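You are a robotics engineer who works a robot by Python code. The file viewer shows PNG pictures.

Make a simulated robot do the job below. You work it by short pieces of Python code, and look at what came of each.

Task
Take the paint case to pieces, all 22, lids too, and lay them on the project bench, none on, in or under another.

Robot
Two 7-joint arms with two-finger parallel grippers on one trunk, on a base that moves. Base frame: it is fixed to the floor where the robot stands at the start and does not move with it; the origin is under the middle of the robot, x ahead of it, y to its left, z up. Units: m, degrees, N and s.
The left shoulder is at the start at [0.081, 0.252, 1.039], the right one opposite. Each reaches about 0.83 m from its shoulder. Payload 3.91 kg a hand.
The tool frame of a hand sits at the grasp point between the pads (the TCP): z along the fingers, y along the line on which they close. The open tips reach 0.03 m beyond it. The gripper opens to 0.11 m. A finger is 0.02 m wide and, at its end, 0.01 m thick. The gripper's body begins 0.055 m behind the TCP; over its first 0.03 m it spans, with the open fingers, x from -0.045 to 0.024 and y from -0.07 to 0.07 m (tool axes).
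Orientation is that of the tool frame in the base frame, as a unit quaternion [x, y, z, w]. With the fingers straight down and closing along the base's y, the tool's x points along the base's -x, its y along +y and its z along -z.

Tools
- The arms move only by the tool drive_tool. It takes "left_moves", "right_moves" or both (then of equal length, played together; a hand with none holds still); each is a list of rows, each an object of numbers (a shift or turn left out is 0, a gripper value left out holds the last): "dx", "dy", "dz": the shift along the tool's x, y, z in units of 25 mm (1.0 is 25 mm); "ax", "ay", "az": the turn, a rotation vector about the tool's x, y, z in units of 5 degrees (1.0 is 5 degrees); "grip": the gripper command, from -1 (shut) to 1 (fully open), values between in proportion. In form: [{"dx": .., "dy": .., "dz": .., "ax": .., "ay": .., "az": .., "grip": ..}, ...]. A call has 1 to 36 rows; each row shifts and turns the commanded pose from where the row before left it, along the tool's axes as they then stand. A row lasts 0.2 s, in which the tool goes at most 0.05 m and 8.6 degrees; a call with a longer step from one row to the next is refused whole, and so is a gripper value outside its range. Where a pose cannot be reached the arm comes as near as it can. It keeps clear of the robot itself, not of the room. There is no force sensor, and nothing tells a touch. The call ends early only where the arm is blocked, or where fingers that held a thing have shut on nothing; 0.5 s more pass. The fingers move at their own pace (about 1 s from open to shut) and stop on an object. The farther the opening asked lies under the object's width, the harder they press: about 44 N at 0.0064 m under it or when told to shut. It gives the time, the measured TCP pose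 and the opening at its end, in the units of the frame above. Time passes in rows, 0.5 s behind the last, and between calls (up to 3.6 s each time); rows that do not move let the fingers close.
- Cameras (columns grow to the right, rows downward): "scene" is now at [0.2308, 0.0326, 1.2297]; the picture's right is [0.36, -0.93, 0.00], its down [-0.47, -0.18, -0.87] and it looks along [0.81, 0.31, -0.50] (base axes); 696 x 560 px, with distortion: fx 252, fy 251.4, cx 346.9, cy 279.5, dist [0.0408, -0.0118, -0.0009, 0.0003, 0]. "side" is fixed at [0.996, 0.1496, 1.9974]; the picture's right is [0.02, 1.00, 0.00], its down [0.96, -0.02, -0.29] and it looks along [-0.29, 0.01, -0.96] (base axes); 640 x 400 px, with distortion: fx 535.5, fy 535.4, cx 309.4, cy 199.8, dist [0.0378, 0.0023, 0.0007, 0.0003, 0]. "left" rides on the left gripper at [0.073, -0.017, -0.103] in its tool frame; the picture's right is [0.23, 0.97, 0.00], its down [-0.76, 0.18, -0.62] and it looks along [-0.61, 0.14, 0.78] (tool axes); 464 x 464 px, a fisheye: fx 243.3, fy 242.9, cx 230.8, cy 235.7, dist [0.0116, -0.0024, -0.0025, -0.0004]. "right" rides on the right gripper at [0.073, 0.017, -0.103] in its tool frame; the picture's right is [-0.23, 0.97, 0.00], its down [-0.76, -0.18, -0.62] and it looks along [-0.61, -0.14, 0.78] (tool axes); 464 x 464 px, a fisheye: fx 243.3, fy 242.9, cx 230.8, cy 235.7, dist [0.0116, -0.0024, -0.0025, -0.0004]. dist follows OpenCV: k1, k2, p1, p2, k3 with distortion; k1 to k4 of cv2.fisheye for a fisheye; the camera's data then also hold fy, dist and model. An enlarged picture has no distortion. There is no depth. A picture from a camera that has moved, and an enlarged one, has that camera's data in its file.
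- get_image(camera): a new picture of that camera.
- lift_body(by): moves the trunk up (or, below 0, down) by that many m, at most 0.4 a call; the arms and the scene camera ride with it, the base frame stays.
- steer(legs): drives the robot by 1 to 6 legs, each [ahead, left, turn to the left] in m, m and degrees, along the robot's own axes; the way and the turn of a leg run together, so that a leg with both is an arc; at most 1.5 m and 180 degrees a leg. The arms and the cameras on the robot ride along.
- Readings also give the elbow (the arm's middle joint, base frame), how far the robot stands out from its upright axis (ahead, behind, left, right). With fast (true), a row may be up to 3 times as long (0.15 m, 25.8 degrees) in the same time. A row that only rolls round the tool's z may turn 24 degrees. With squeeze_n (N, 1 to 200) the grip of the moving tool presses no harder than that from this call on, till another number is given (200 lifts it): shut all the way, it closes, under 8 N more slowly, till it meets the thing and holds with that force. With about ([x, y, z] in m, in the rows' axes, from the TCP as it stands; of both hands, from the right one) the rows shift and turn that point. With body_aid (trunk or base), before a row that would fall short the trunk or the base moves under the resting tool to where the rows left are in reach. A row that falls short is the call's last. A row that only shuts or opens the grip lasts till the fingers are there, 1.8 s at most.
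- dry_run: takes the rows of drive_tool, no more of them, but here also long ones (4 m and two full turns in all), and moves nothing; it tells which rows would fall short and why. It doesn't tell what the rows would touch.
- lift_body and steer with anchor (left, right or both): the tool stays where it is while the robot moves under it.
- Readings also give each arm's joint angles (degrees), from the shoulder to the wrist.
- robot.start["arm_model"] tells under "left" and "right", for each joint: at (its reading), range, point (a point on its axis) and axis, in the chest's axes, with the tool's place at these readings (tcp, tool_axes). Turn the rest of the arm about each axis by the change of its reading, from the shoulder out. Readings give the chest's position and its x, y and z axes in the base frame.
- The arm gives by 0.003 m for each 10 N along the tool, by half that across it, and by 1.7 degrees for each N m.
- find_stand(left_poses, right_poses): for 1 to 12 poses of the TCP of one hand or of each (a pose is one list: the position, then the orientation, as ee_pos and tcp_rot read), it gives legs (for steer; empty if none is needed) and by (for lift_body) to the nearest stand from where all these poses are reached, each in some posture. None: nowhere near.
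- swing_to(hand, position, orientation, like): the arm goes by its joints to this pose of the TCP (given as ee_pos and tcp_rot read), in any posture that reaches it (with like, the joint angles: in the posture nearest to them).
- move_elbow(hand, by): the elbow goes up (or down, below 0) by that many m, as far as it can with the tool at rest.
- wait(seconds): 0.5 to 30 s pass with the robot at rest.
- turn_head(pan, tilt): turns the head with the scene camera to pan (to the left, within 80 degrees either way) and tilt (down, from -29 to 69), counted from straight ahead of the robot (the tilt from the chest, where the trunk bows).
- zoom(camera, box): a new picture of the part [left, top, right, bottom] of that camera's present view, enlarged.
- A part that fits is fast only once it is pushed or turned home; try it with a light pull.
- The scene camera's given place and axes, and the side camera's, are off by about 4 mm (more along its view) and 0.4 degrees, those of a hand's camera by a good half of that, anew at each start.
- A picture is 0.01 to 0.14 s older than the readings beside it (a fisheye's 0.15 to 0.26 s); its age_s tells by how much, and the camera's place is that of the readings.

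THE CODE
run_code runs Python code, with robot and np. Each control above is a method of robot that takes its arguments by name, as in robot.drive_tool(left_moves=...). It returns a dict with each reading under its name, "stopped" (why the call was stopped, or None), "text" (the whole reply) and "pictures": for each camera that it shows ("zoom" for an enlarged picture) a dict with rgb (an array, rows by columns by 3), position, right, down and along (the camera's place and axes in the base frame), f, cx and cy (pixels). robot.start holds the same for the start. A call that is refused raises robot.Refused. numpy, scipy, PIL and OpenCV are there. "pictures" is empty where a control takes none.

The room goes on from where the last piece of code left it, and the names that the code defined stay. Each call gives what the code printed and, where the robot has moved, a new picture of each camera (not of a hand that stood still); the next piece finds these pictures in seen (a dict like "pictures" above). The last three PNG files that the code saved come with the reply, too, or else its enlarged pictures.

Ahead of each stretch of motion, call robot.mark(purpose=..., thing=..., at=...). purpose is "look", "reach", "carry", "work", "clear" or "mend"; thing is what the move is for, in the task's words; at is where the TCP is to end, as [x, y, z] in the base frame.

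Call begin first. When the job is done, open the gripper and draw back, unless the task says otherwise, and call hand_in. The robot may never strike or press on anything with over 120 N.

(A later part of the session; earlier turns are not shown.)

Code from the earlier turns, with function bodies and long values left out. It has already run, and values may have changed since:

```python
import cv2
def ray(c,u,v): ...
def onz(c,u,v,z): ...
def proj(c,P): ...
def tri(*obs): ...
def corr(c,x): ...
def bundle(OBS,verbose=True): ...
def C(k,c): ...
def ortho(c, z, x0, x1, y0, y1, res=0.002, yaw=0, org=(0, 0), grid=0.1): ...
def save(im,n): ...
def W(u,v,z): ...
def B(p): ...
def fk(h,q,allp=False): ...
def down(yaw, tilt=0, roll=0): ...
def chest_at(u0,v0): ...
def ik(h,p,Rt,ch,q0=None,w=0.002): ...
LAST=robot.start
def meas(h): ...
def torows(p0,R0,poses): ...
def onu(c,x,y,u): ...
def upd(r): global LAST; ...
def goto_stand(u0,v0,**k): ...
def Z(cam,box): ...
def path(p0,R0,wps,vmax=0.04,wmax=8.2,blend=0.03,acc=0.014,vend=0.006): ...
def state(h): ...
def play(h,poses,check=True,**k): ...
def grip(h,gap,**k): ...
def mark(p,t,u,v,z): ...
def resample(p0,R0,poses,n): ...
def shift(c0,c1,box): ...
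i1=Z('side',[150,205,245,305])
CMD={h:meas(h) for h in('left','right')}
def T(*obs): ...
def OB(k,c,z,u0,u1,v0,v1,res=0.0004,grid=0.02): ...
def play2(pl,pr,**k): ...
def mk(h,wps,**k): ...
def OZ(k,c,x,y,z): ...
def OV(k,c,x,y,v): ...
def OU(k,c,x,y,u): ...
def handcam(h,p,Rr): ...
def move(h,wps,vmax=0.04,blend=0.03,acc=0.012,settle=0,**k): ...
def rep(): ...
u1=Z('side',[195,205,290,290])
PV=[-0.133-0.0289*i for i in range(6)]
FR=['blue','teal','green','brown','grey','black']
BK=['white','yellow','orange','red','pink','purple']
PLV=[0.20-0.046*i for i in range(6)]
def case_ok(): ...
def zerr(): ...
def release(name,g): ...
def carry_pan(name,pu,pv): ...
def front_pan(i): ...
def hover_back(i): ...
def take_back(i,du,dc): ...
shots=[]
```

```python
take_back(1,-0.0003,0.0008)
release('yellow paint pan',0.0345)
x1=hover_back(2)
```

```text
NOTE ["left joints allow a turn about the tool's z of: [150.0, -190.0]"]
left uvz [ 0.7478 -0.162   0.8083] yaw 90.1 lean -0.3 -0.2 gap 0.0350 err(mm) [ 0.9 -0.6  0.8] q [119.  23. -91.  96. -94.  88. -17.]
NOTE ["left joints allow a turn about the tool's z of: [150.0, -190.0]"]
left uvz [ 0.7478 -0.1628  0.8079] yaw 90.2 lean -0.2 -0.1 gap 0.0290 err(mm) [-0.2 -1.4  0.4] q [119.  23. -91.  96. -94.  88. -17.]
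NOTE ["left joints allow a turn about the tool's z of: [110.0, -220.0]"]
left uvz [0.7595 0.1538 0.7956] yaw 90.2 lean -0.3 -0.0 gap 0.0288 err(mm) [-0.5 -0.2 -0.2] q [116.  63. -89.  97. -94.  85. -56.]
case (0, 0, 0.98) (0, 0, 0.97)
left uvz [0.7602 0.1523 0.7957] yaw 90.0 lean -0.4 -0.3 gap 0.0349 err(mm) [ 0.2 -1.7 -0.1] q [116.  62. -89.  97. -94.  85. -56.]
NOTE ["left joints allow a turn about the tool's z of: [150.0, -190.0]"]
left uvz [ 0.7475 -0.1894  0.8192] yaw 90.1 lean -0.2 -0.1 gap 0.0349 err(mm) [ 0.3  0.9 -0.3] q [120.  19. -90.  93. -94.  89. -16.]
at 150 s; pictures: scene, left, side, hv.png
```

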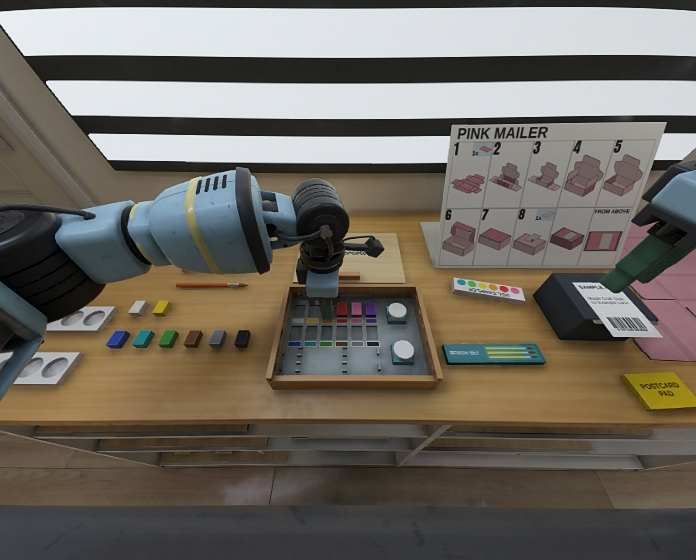

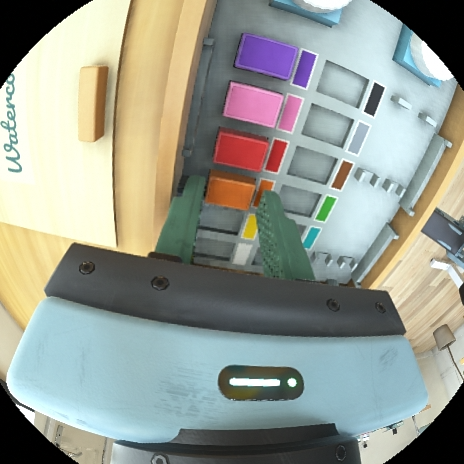

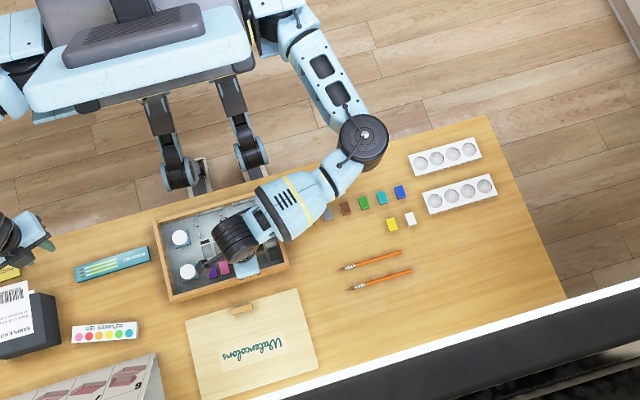

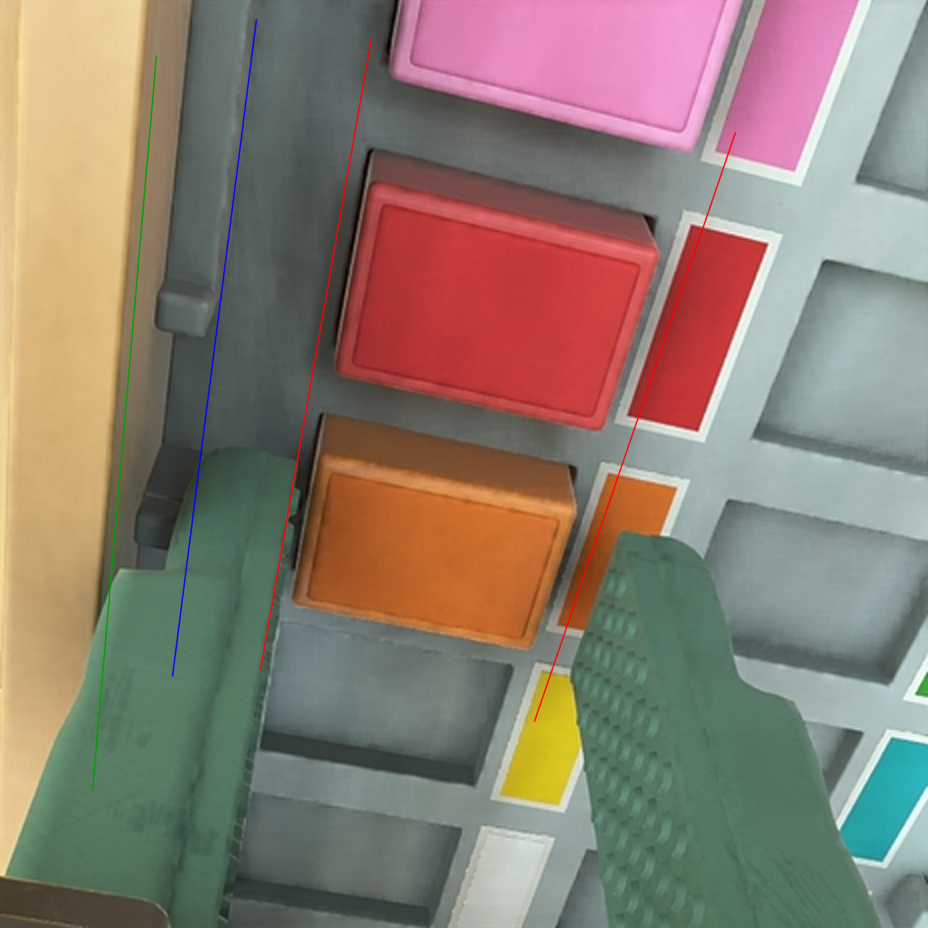

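```python
def hover_back(i):
    name=BK[i]+' paint pan';p=B(CMD['left'][0]);g=LAST['left_finger_gap']
    uu=0.7657-g/2-0.0013-0.00025*i
    mark('reach',name,0.749,PV[i],0.807)
    move('left',[(p[0],p[1],0.855+0.015*(p[1]<0.03),90),(uu,PV[i]+0.001,0.875,90),(uu,PV[i]+0.001,0.8195,90)],vmax=0.045,blend=0.02,acc=0.008)
    x=Z('left',[160,110,310,260])
    p,Rr=meas('left');c=C('left',x);im=cv2.resize(x['rgb'],None,fx=2,fy=2,interpolation=cv2.INTER_CUBIC)
    for y,z,col in[(g/2,0.786,(255,0,0)),(-g/2,0.786,(255,0,0)),(g/2+0.01,0.7905,(0,0,255)),(g/2+0.015,0.8135,(0,160,0))]:
        q=proj(c,[W(B(p)[0]+y,B(p)[1]+dv,z) for dv in(-0.05,0.02)])*2+.5
        cv2.line(im,tuple(q[0].round().astype(int).tolist()),tuple(q[1].round().astype(int).tolist()),col,1,cv2.LINE_AA)
    save(im,'hv.png');return x
take_back(2,-0.0007,0.0003)
release('orange paint pan',0.0345)
x1=hover_back(3)
```

```text
NOTE ["left joints allow a turn about the tool's z of: [150.0, -190.0]"]
left uvz [ 0.7472 -0.1906  0.8058] yaw 90.1 lean -0.2 -0.1 gap 0.0349 err(mm) [ 0.6 -0.3 -1.7] q [119.  19. -91.  93. -95.  88. -16.]
NOTE ["left joints allow a turn about the tool's z of: [150.0, -190.0]"]
left uvz [ 0.7475 -0.1905  0.8057] yaw 90.1 lean -0.2 -0.1 gap 0.0291 err(mm) [-0.  -0.2 -1.8] q [119.  19. -91.  93. -95.  88. -16.]
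NOTE ["left joints allow a turn about the tool's z of: [120.0, -220.0]"]
left uvz [0.7612 0.1083 0.7955] yaw 90.1 lean -0.3 -0.0 gap 0.0290 err(mm) [ 1.2  0.3 -0.3] q [117.  58. -90. 100. -94.  85. -49.]
case (0, 0, 0.98) (1, 0, 0.97)
left uvz [0.7612 0.1083 0.7954] yaw 90.1 lean -0.3 -0.0 gap 0.0350 err(mm) [ 1.2  0.3 -0.4] q [117.  58. -90. 100. -94.  85. -49.]
NOTE ["left joints allow a turn about the tool's z of: [150.0, -190.0]"]
left uvz [ 0.7467 -0.2193  0.8182] yaw 90.1 lean -0.2 -0.1 gap 0.0350 err(mm) [ 0.5 -0.6 -1.3] q [120.  14. -91.  90. -93.  89. -14.]
at 159 s; pictures: scene, left, side, hv.png
```

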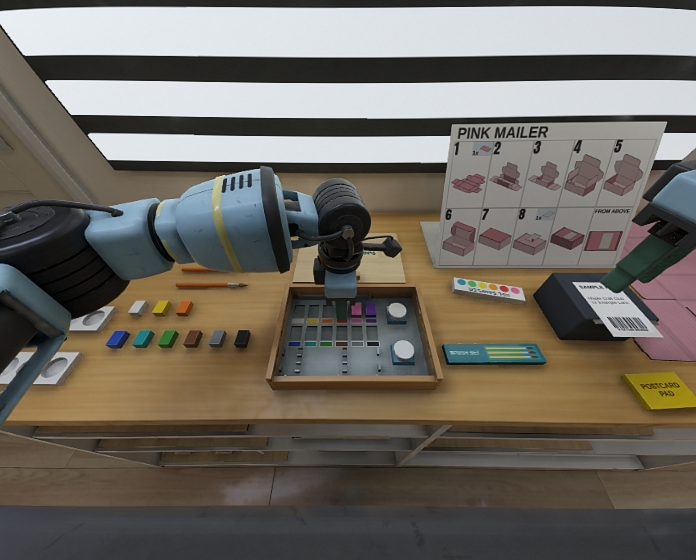

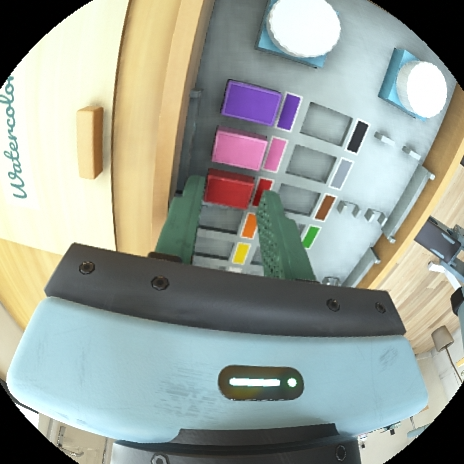

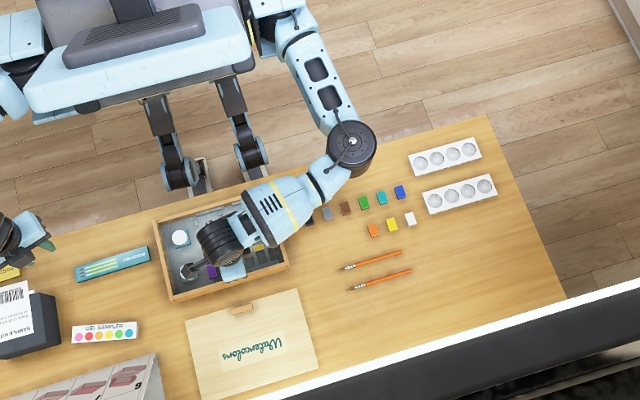

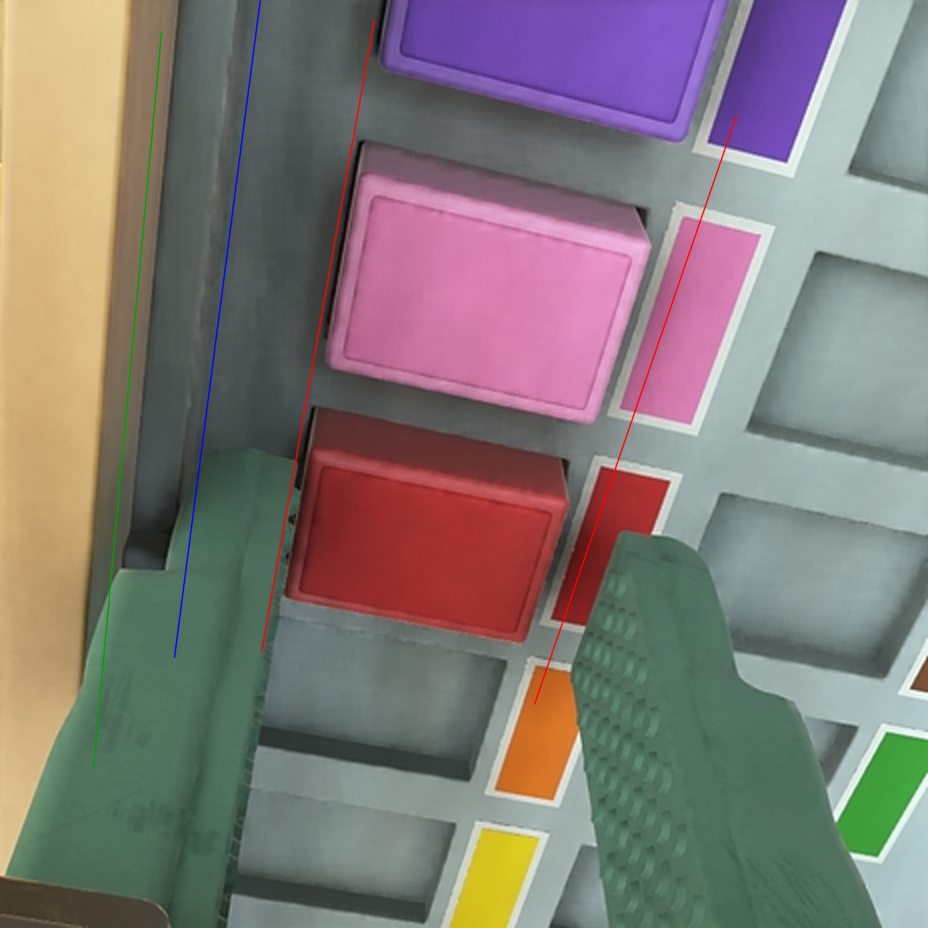

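```python
y0=Z('left',[245,0,460,130])
take_back(3,0.0002,0.0012)
release('red paint pan',0.0345)
x1=hover_back(4)
assert zerr()<0.0025
y1=Z('left',[235,10,445,170])
take_back(4,0.0002,0.0012)
release('pink paint pan',0.0345)
x1=hover_back(5)
y2=Z('left',[225,55,435,210])
save(np.hstack([y1['rgb'],y2['rgb']]),'cmp.png')
```

```text
NOTE ["left joints allow a turn about the tool's z of: [150.0, -190.0]"]
left uvz [ 0.7477 -0.2192  0.8066] yaw 90.1 lean -0.2 -0.1 gap 0.0350 err(mm) [ 1.3 -0.5 -0.9] q [119.  14. -91.  90. -94.  88. -14.]
NOTE ["left joints allow a turn about the tool's z of: [150.0, -190.0]"]
left uvz [ 0.748  -0.2191  0.8061] yaw 90.1 lean -0.2 -0.1 gap 0.0288 err(mm) [ 0.6 -0.4 -1.4] q [119.  14. -91.  89. -94.  88. -15.]
NOTE ["left joints allow a turn about the tool's z of: [130.0, -210.0]"]
left uvz [0.7605 0.0626 0.7951] yaw 90.1 lean -0.2 -0.1 gap 0.0286 err(mm) [ 0.5  0.6 -0.7] q [117.  54. -90. 101. -95.  86. -42.]
case (-1, 0, 0.98) (1, 0, 0.96)
left uvz [0.7604 0.0626 0.7949] yaw 90.1 lean -0.2 -0.1 gap 0.0349 err(mm) [ 0.4  0.6 -0.9] q [117.  54. -90. 101. -95.  86. -42.]
NOTE ["left joints allow a turn about the tool's z of: [150.0, -180.0]"]
left uvz [ 0.7463 -0.2482  0.818 ] yaw 90.1 lean -0.2 -0.1 gap 0.0349 err(mm) [ 0.3 -0.6 -1.5] q [120.   9. -91.  86. -93.  89. -14.]
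NOTE ["left joints allow a turn about the tool's z of: [150.0, -180.0]"]
left uvz [ 0.7463 -0.2477  0.8055] yaw 90.1 lean -0.2 -0.1 gap 0.0349 err(mm) [ 0.1 -0.1 -2. ] q [119.   9. -92.  86. -94.  88. -14.]
NOTE ["left joints allow a turn about the tool's z of: [150.0, -190.0]"]
left uvz [ 0.7476 -0.247   0.8064] yaw 90.1 lean -0.3 -0.0 gap 0.0290 err(mm) [ 0.5  0.6 -1.1] q [119.   9. -92.  85. -94.  88. -14.]
NOTE ["left joints allow a turn about the tool's z of: [130.0, -210.0]"]
left uvz [0.7604 0.0158 0.7948] yaw 90.1 lean -0.2 0.1 gap 0.0289 err(mm) [ 0.4 -0.2 -1. ] q [117.  48. -90. 102. -95.  86. -36.]
case (-1, 0, 0.98) (1, -1, 0.97)
Traceback (most recent call last):
  File "code53", line 8, in <module>
    take_back(4,0.0002,0.0012)
    ~~~~~~~~~^^^^^^^^^^^^^^^^^
  File "code50", line 13, in take_back
    shots.append(Z('left',[150,60,330,260])['rgb']);case_ok()
                                                    ~~~~~~~^^
  File "code47", line 7, in case_ok
    if any(x[2]>0.9 and abs(x[0])+abs(x[1])>1 for x in(s,s2)): raise RuntimeError('case moved')
                                                               ^^^^^^^^^^^^^^^^^^^^^^^^^^^^^^^^
RuntimeError: case moved
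at 173 s; pictures: scene, left, side, hv.png
```

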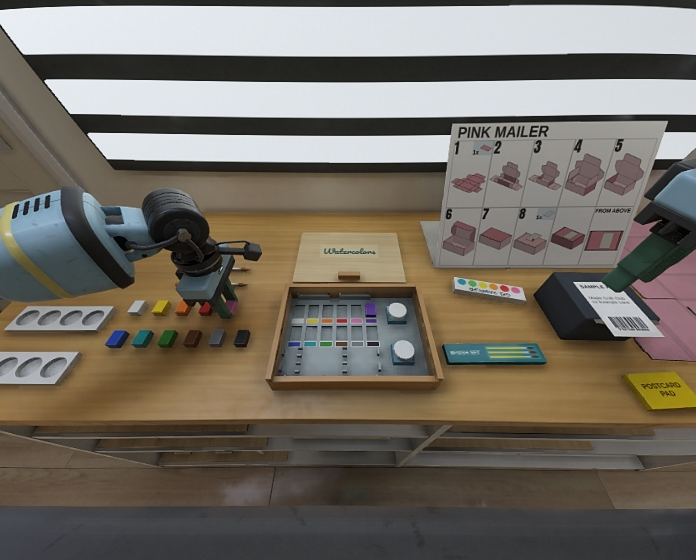

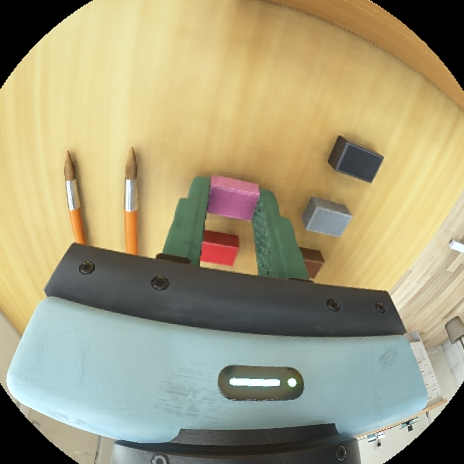

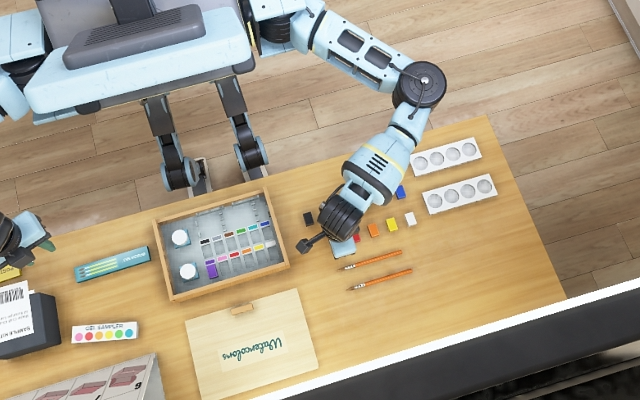

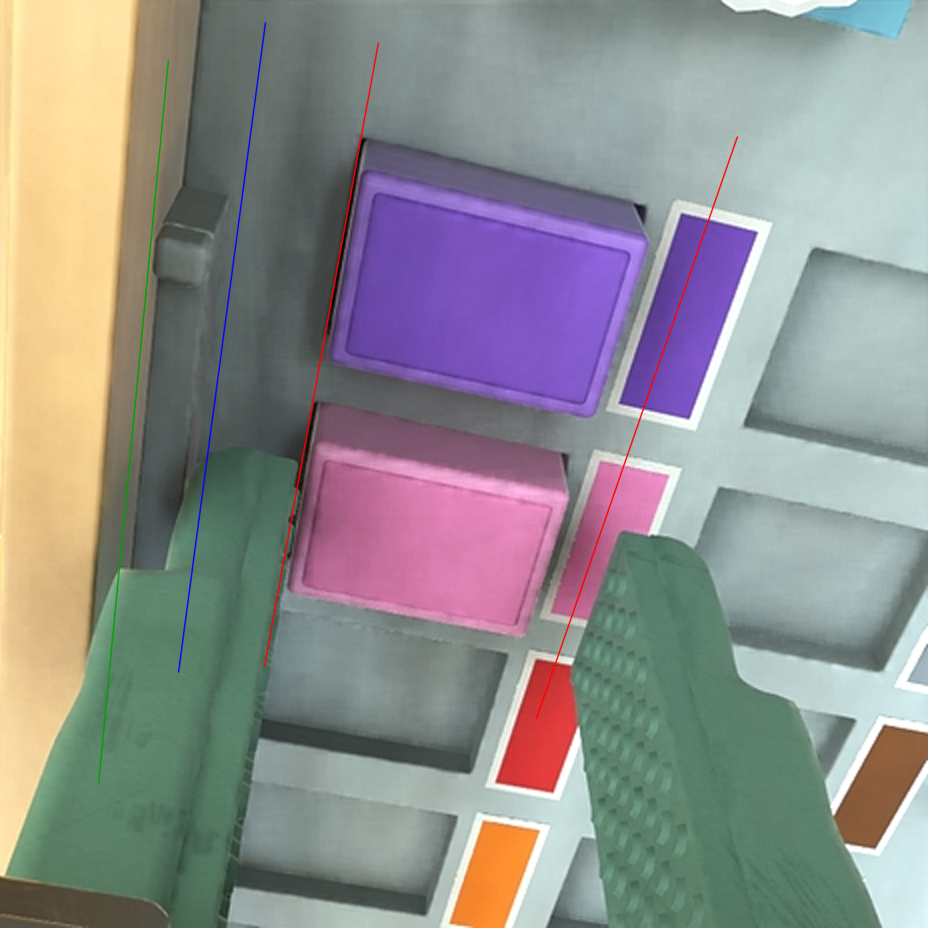

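```python
u1b=Z('side',[195,205,290,290]);v1=Z('side',[150,205,245,305]);v2=Z('scene',[355,280,450,385])
A=OB('side',u1,0.786,0.66,0.80,-0.30,-0.10,res=0.00025,grid=0);Bm=OB('side',u1b,0.786,0.66,0.80,-0.30,-0.10,res=0.00025,grid=0)
print('purple shift (0.25mm px; +x=-v,+y=-u)',shift({'rgb':A},{'rgb':Bm},(660,130,760,270)),shift({'rgb':A},{'rgb':Bm},(85,465,185,515)))
A=OB('side',i1,0.799,0.61,0.78,-0.38,-0.27,res=0.00025,grid=0);Bm=OB('side',v1,0.799,0.61,0.78,-0.38,-0.27,res=0.00025,grid=0)
print('caps',shift({'rgb':A},{'rgb':Bm},(150,90,310,260)),shift({'rgb':A},{'rgb':Bm},(150,420,310,590)))
save(np.hstack([OB(k,c,0.799,0.61,0.78,-0.38,-0.27,res=0.00025,grid=0.01) for k,c in(('side',v1),('scene',v2),('left',y1))]),'o1.png')
v3=Z('right',[345,135,410,225]);save(np.hstack([v3['rgb'],y1['rgb']]),'o2.png')
```

```text
purple shift (0.25mm px; +x=-v,+y=-u) (-2, 4, 0.97) (0, 8, 0.93)
caps (-2, 3, 0.98) (0, 2, 0.98)
at 173 s; pictures: o1.png, o2.png
```

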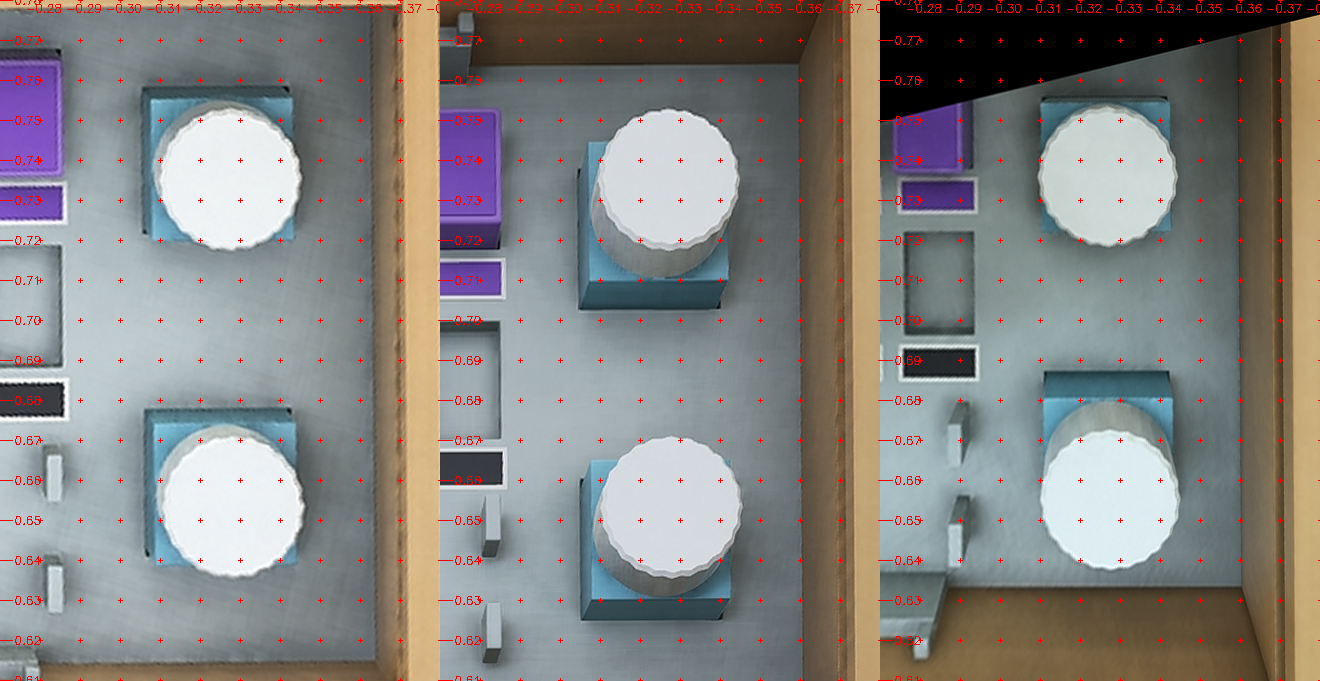

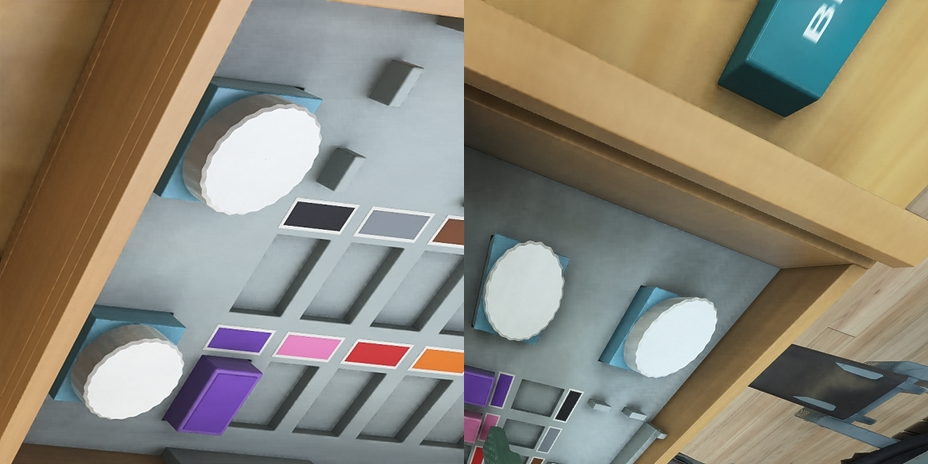

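```python
CREF=Z('side',[140,170,310,320])
release('pink paint pan',0.0345)
x1=hover_back(5)
```

```text
left uvz [0.761  0.0143 0.7946] yaw 90.1 lean -0.3 -0.0 gap 0.0348 err(mm) [ 1.  -1.7 -1.2] q [117.  48. -90. 102. -96.  86. -36.]
NOTE ["left joints allow a turn about the tool's z of: [150.0, -180.0]"]
left uvz [ 0.7473 -0.2776  0.8179] yaw 90.1 lean -0.3 0.0 gap 0.0348 err(mm) [ 1.6 -1.1 -1.6] q [120.   4. -91.  81. -93.  89. -13.]
at 176 s; pictures: scene, left, side, hv.png
```

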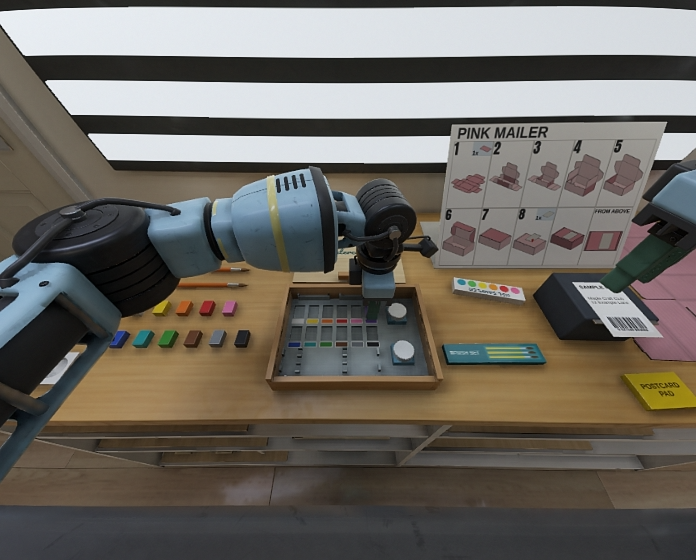

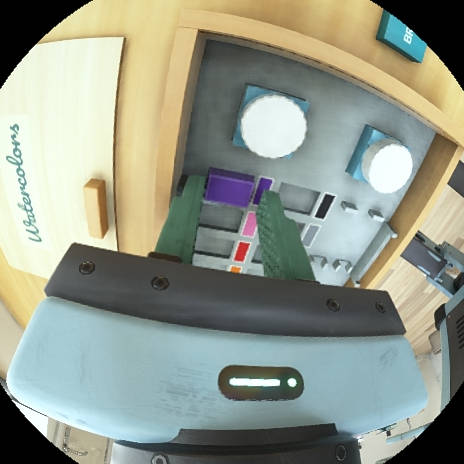

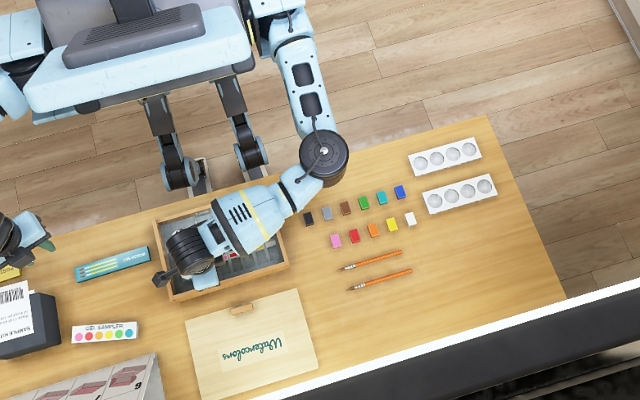

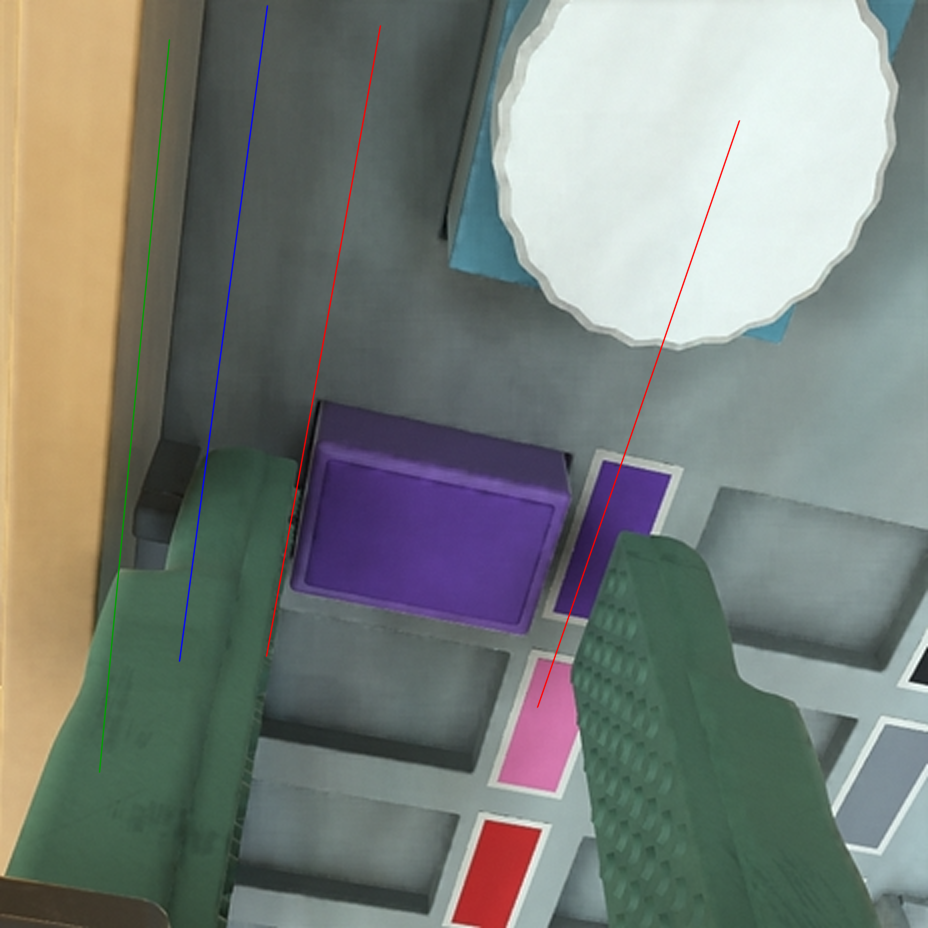

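```python
y2=Z('left',[225,70,425,210])
take_back(5,0.0,0.0014)
v1=Z('side',[150,205,245,305])
A=OB('side',i1,0.799,0.61,0.78,-0.38,-0.27,res=0.00025,grid=0);Bm=OB('side',v1,0.799,0.61,0.78,-0.38,-0.27,res=0.00025,grid=0)
print('caps',shift({'rgb':A},{'rgb':Bm},(150,90,310,260)),shift({'rgb':A},{'rgb':Bm},(150,420,310,590)))
CF=(0.6530,-0.3275)
p=B(CMD['left'][0])
for y0_ in(-75,-65,-55):
    ps=mk('left',[(p[0],p[1],0.87,90),(CF[0],CF[1],0.875,y0_),(CF[0],CF[1],0.819,y0_)],vmax=0.045,blend=0.02,acc=0.009)
    ex=[(W(*CF,0.82),down(y),None) for y in(30,130,220,235,245,252)]
    print(y0_,len(ps),robot.dry_run(left_moves=torows(*CMD['left'],ps+ex))['text'])
```

```text
NOTE ["left joints allow a turn about the tool's z of: [150.0, -180.0]"]
left uvz [ 0.7468 -0.2777  0.8062] yaw 90.1 lean -0.3 -0.0 gap 0.0348 err(mm) [ 1.  -1.2 -1.3] q [119.   4. -92.  81. -94.  88. -13.]
NOTE ["left joints allow a turn about the tool's z of: [150.0, -180.0]"]
left uvz [ 0.7479 -0.2767  0.8073] yaw 90.1 lean -0.2 0.1 gap 0.0289 err(mm) [ 0.8 -0.2 -0.2] q [119.   4. -92.  81. -94.  88. -14.]
NOTE ["left joints allow a turn about the tool's z of: [140.0, -200.0]"]
left uvz [ 0.7596 -0.0306  0.7955] yaw 90.1 lean -0.2 0.1 gap 0.0289 err(mm) [-0.4 -0.6 -0.3] q [118.  42. -91. 101. -96.  86. -30.]
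case (0, -1, 0.98) (0, -1, 0.97)
caps (-2, 4, 0.98) (0, 4, 0.98)
-75 27 every row is in reach
-65 26 every row is in reach
-55 25 every row is in reach
at 181 s; pictures: scene, left, side, 305_zoom.png, 306_zoom.png, 307_zoom.png
```

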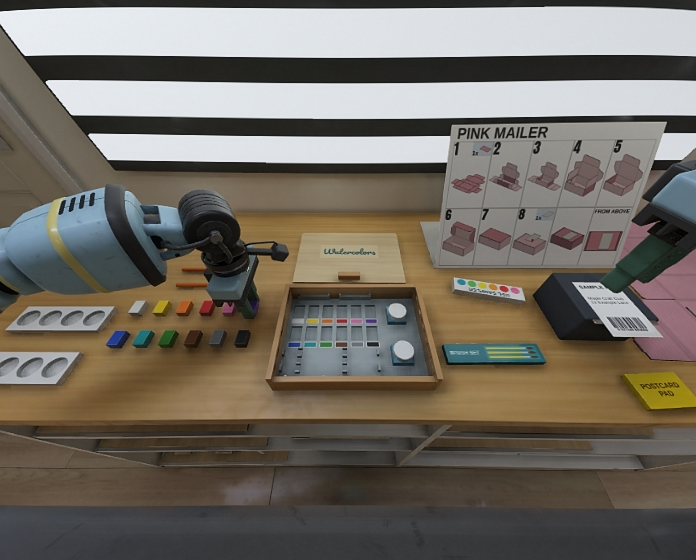

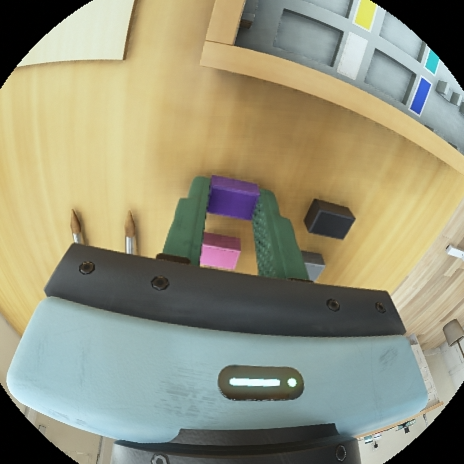

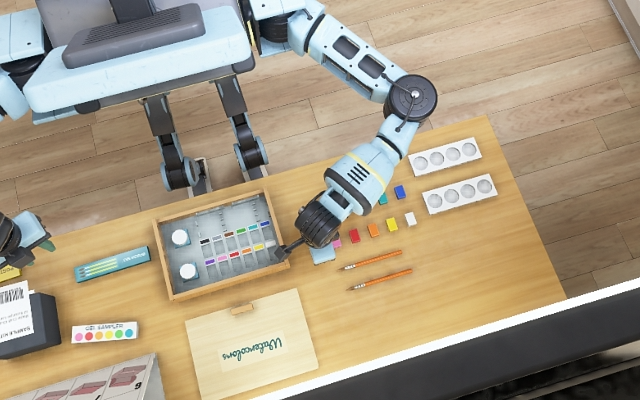

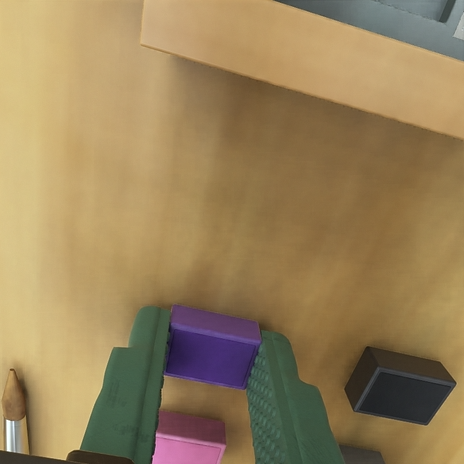

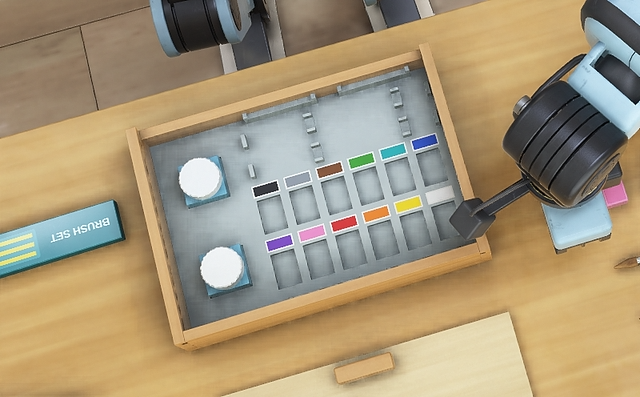

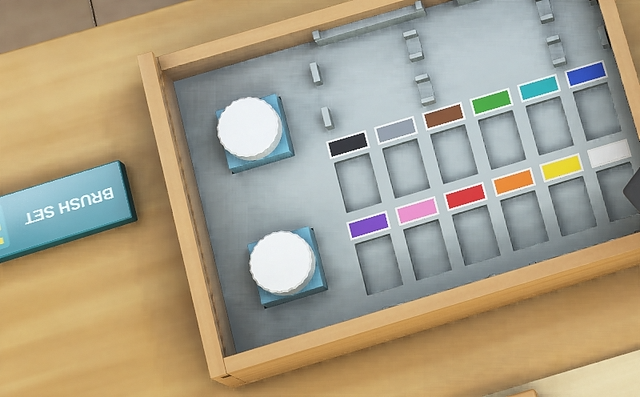

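```python
release('purple paint pan',0.046)
p=B(CMD['left'][0])
mark('reach','cap of the front pot',*CF,0.82)
move('left',[(p[0],p[1],0.87,90),(CF[0]-0.0005,CF[1],0.875,-70),(CF[0]-0.0005,CF[1],0.834,-75)],vmax=0.045,blend=0.02,acc=0.009,settle=1)
x1=Z('left',[160,110,310,260]);v3=Z('right',[360,135,425,190])
p=B(meas('left')[0]);print(p)
im=OB('left',x1,0.799,0.62,0.69,-0.365,-0.29,res=0.00015,grid=0.01)
cv2.circle(im,(int((-0.29-p[1])/0.00015),int((0.69-p[0])/0.00015)),int(0.0175/0.00015),(0,0,255),1)
save(np.hstack([im[:464],x1['rgb'],v3['rgb']]),'o1.png')
```

```text
left uvz [ 0.7595 -0.0304  0.7943] yaw 90.1 lean -0.2 0.1 gap 0.0457 err(mm) [-0.5 -0.4 -1.5] q [118.  42. -91. 101. -96.  86. -30.]
NOTE ["left joints allow a turn about the tool's z of: [10.0, -340.0]"]
left uvz [ 0.653  -0.3281  0.8336] yaw -74.9 lean -0.2 0.0 gap 0.0457 err(mm) [ 0.5 -0.6 -0.4] q [ 121.   -1.  -90.   93.  -92.   90. -161.]
[ 0.653  -0.3281  0.8336]
at 188 s; pictures: scene, left, side, o1.png
```

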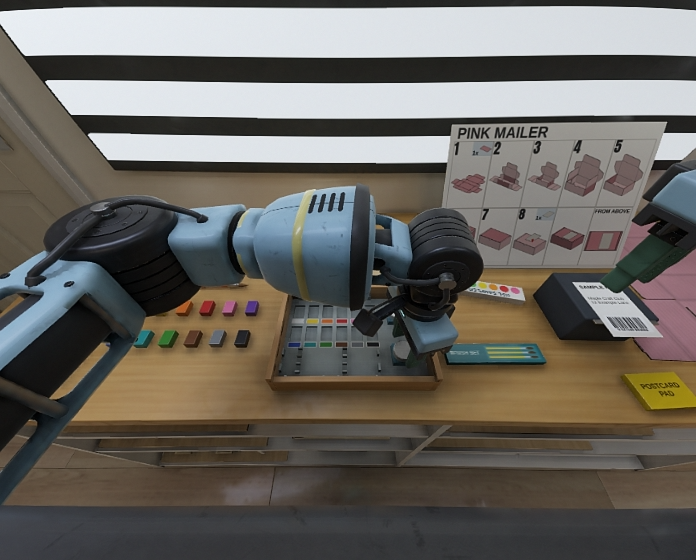

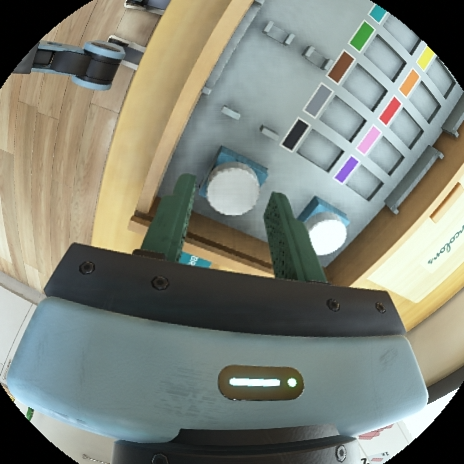

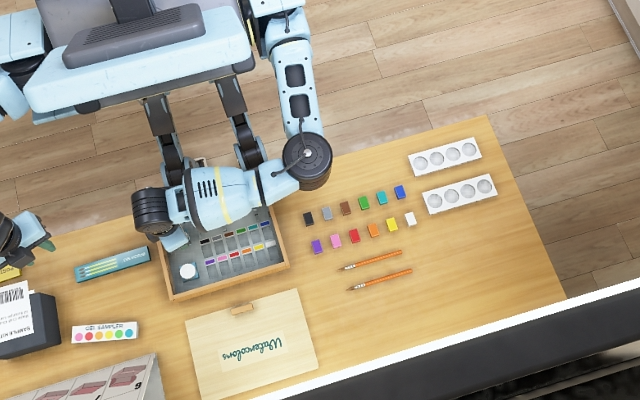

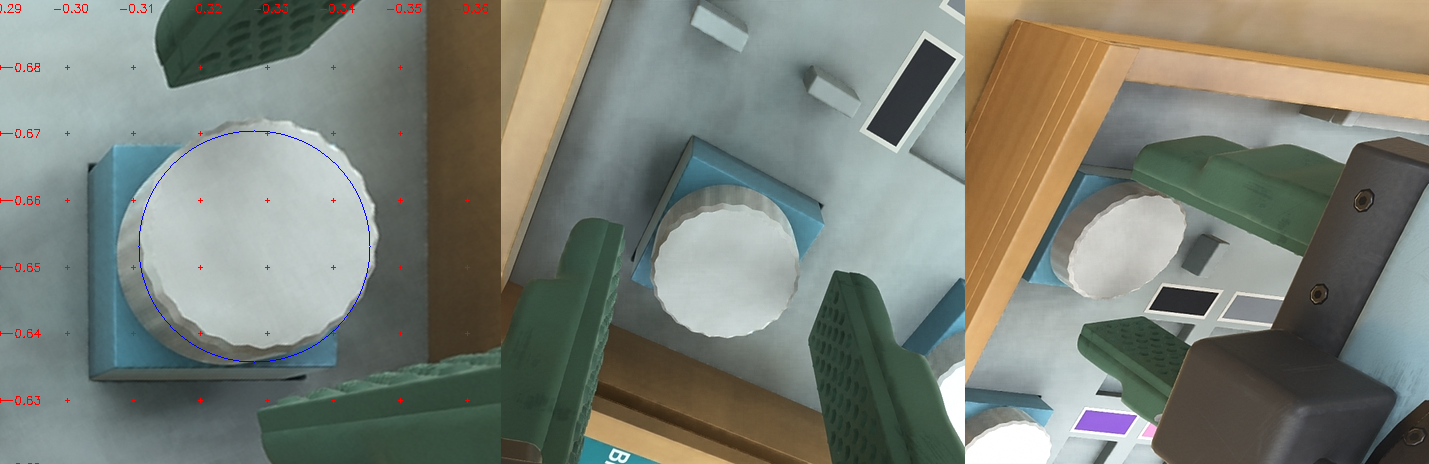

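```python
cu,cv=CF[0]+0.0007,CF[1]-0.0005
move('left',[(cu,cv,0.820,-75)],vmax=0.008,acc=0.005)
assert zerr()<0.003
grip('left',0,squeeze_n=40)
CREF=Z('side',[140,170,310,320]);ra=Z('right',[360,135,425,190]);la=Z('left',[160,110,310,260])
mark('work','cap of the front pot',cu,cv,0.822)
play('left',[(W(cu,cv,0.820),down(y),None) for y in(-72,-67,-62)])
c1=Z('side',[140,170,310,320]);rb=Z('right',[360,135,425,190]);lb=Z('left',[160,110,310,260])
print(shift(CREF,c1,(470,245,510,280)),shift(CREF,c1,(160,320,205,362)))
save(np.vstack([np.hstack([ra['rgb'],rb['rgb']]),np.hstack([la['rgb'],lb['rgb']])]),'cmp.png')
```

```text
NOTE ["left joints allow a turn about the tool's z of: [10.0, -340.0]"]
left uvz [ 0.6534 -0.3285  0.8191] yaw -74.8 lean -0.1 0.1 gap 0.0457 err(mm) [-0.3 -0.5 -0.9] q [ 120.   -1.  -91.   92.  -94.   89. -161.]
left uvz [ 0.6534 -0.3285  0.819 ] yaw -74.8 lean -0.1 0.1 gap 0.0328 err(mm) [-0.3 -0.5 -1. ] q [ 120.   -1.  -91.   92.  -94.   89. -161.]
NOTE ["left joints allow a turn about the tool's z of: [20.0, -320.0]"]
left uvz [ 0.6529 -0.3286  0.8192] yaw -62.2 lean -0.2 0.2 gap 0.0316 err(mm) [-0.8 -0.6 -0.8] q [ 120.   -1.  -91.   92.  -94.   89. -148.]
(0, 0, 1.0) (0, 0, 1.0)
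at 190 s; pictures: scene, left, side, cmp.png
```

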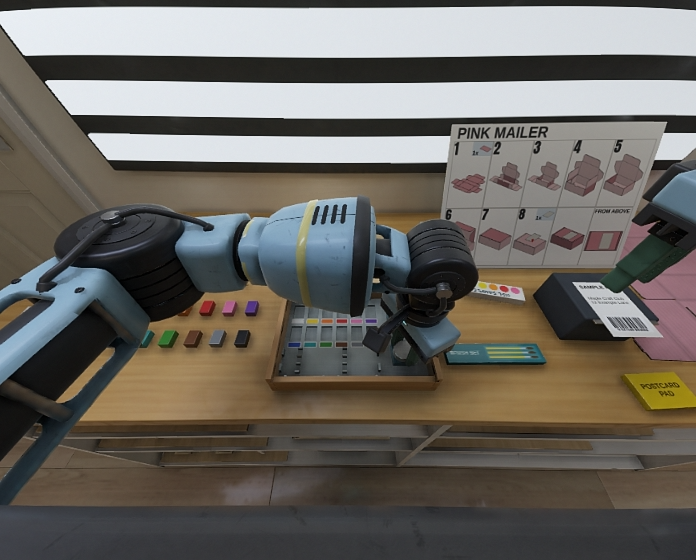

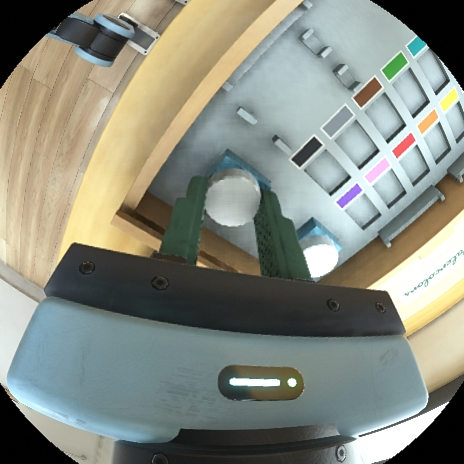

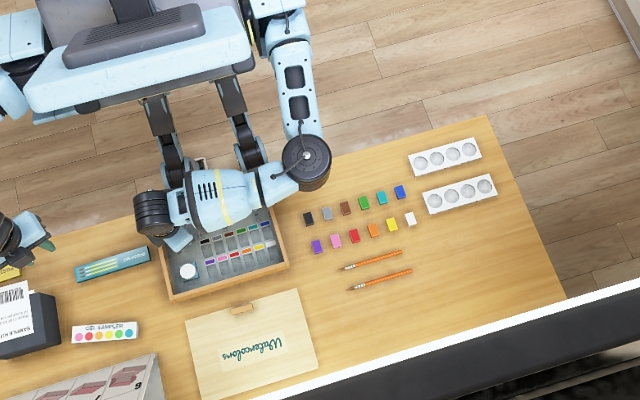

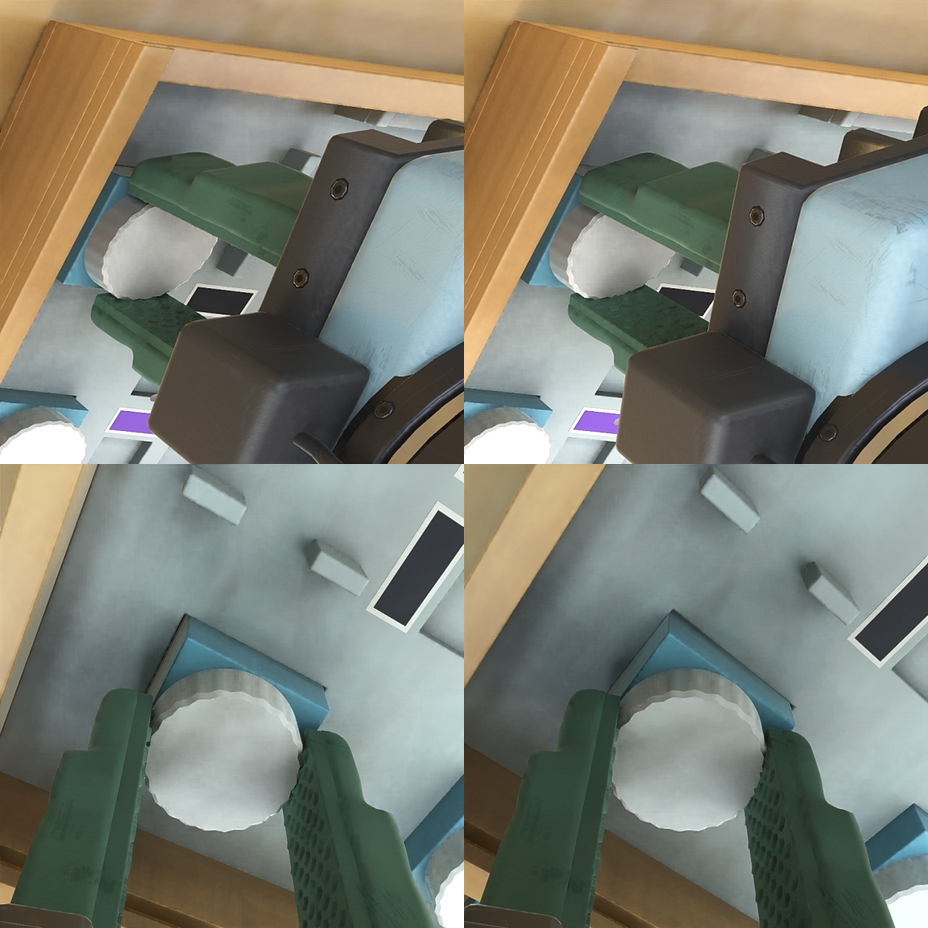

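```python
def unscrew(cu,cv,ya,yb,rise):
    z=CMD['left'][0][2];ps=[];y=ya;k=0;z0=z
    while y<yb-1e-6:
        if k%5==4:
            y=min(yb,y+8.4);z=z0+rise*(y-ya)/(yb-ya)
        else: y=min(yb,y+(10 if k==0 else 15))
        ps.append((W(cu,cv,z),down(y),None));k+=1
    return play('left',ps)
unscrew(cu,cv,-62,90,0.0012)
c1=Z('side',[140,170,310,320]);rb=Z('right',[360,135,425,190]);lb=Z('left',[160,110,310,260])
print(shift(CREF,c1,(470,245,510,280)),shift(CREF,c1,(160,320,205,362)))
sb=Z('scene',[370,320,445,385])
save(np.hstack([rb['rgb'],lb['rgb'],sb['rgb'][:464]]),'cmp.png')
```

```text
NOTE ["left joints allow a turn about the tool's z of: [170.0, -170.0]"]
left uvz [ 0.6542 -0.3271  0.8211] yaw 90.4 lean -0.1 0.2 gap 0.0316 err(mm) [0.5 0.9 0.1] q [116.  -1. -87.  93. -97.  93.   4.]
(0, 0, 1.0) (0, 0, 1.0)
at 193 s; pictures: scene, left, side, cmp.png
```

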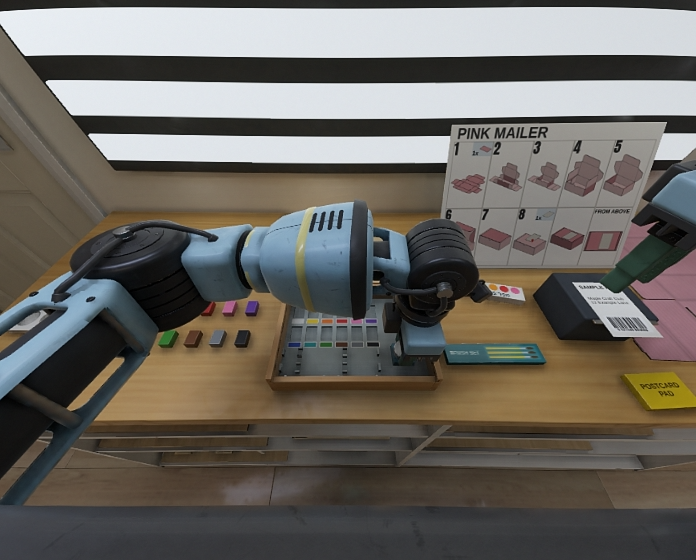

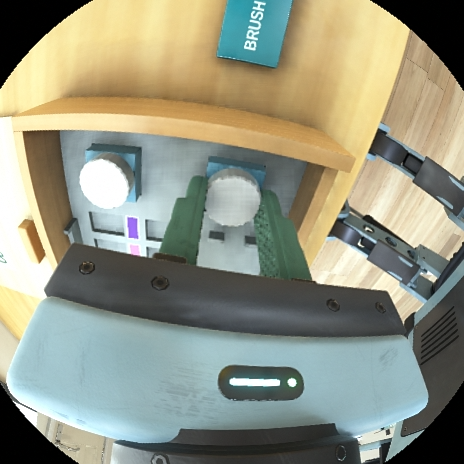

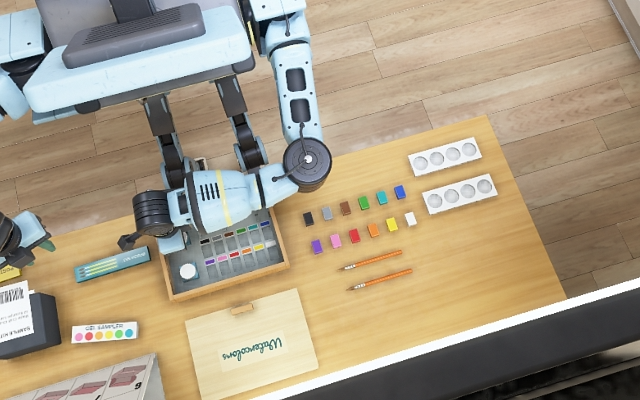

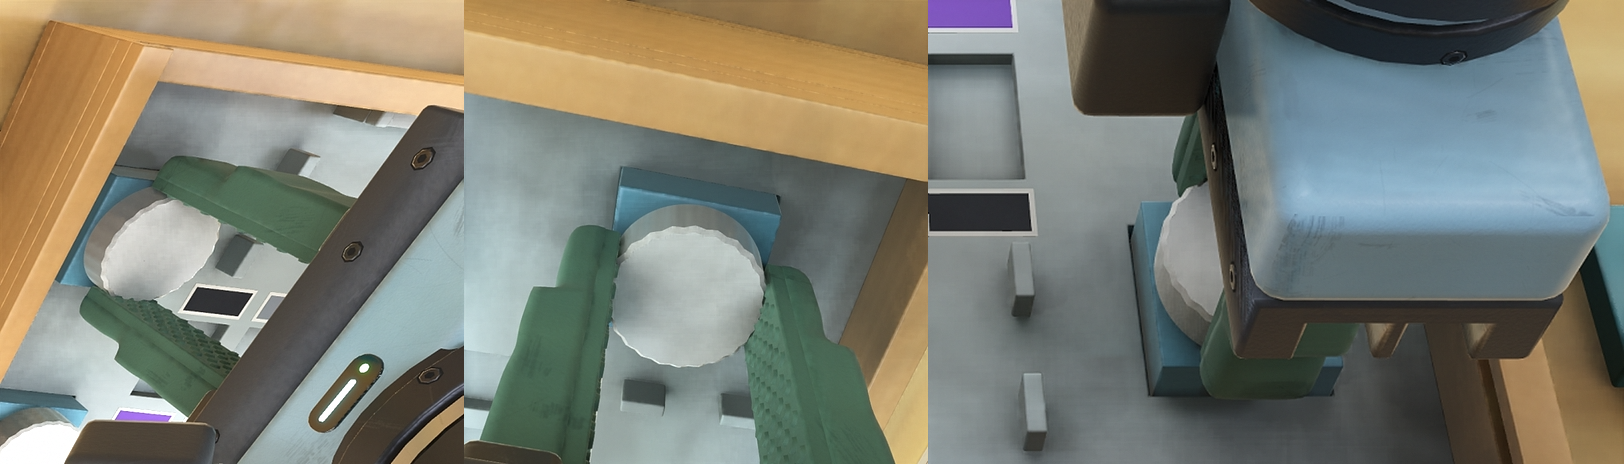

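```python
unscrew(cu,cv,90,252,0.0015)
ra=Z('right',[360,135,425,190]);la=Z('left',[160,110,310,260])
z=CMD['left'][0][2]
move('left',[(cu,cv,z+0.004,252)],vmax=0.003,acc=0.003,settle=1)
c1=Z('side',[140,170,310,320]);rb=Z('right',[360,135,425,190]);lb=Z('left',[160,110,310,260])
print(shift(CREF,c1,(470,245,510,280)),shift(CREF,c1,(160,320,205,362)))
save(np.vstack([np.hstack([ra['rgb'],rb['rgb']]),np.hstack([la['rgb'],lb['rgb']])]),'cmp.png')
```

```text
NOTE ["left joints allow a turn about the tool's z of: [330.0, -10.0]"]
left uvz [ 0.6542 -0.3278  0.8228] yaw -107.7 lean -0.0 0.3 gap 0.0316 err(mm) [0.5 0.2 0.5] q [ 109.   -2.  -80.   92. -104.  101.  164.]
NOTE ["left joints allow a turn about the tool's z of: [330.0, -10.0]"]
left uvz [ 0.6548 -0.328   0.8258] yaw -107.9 lean 0.1 0.2 gap 0.0316 err(mm) [ 1.1  0.  -0.5] q [ 110.   -2.  -80.   92. -104.  101.  164.]
(0, 0, 0.99) (0, 0, 0.98)
at 197 s; pictures: scene, left, side, cmp.png
```

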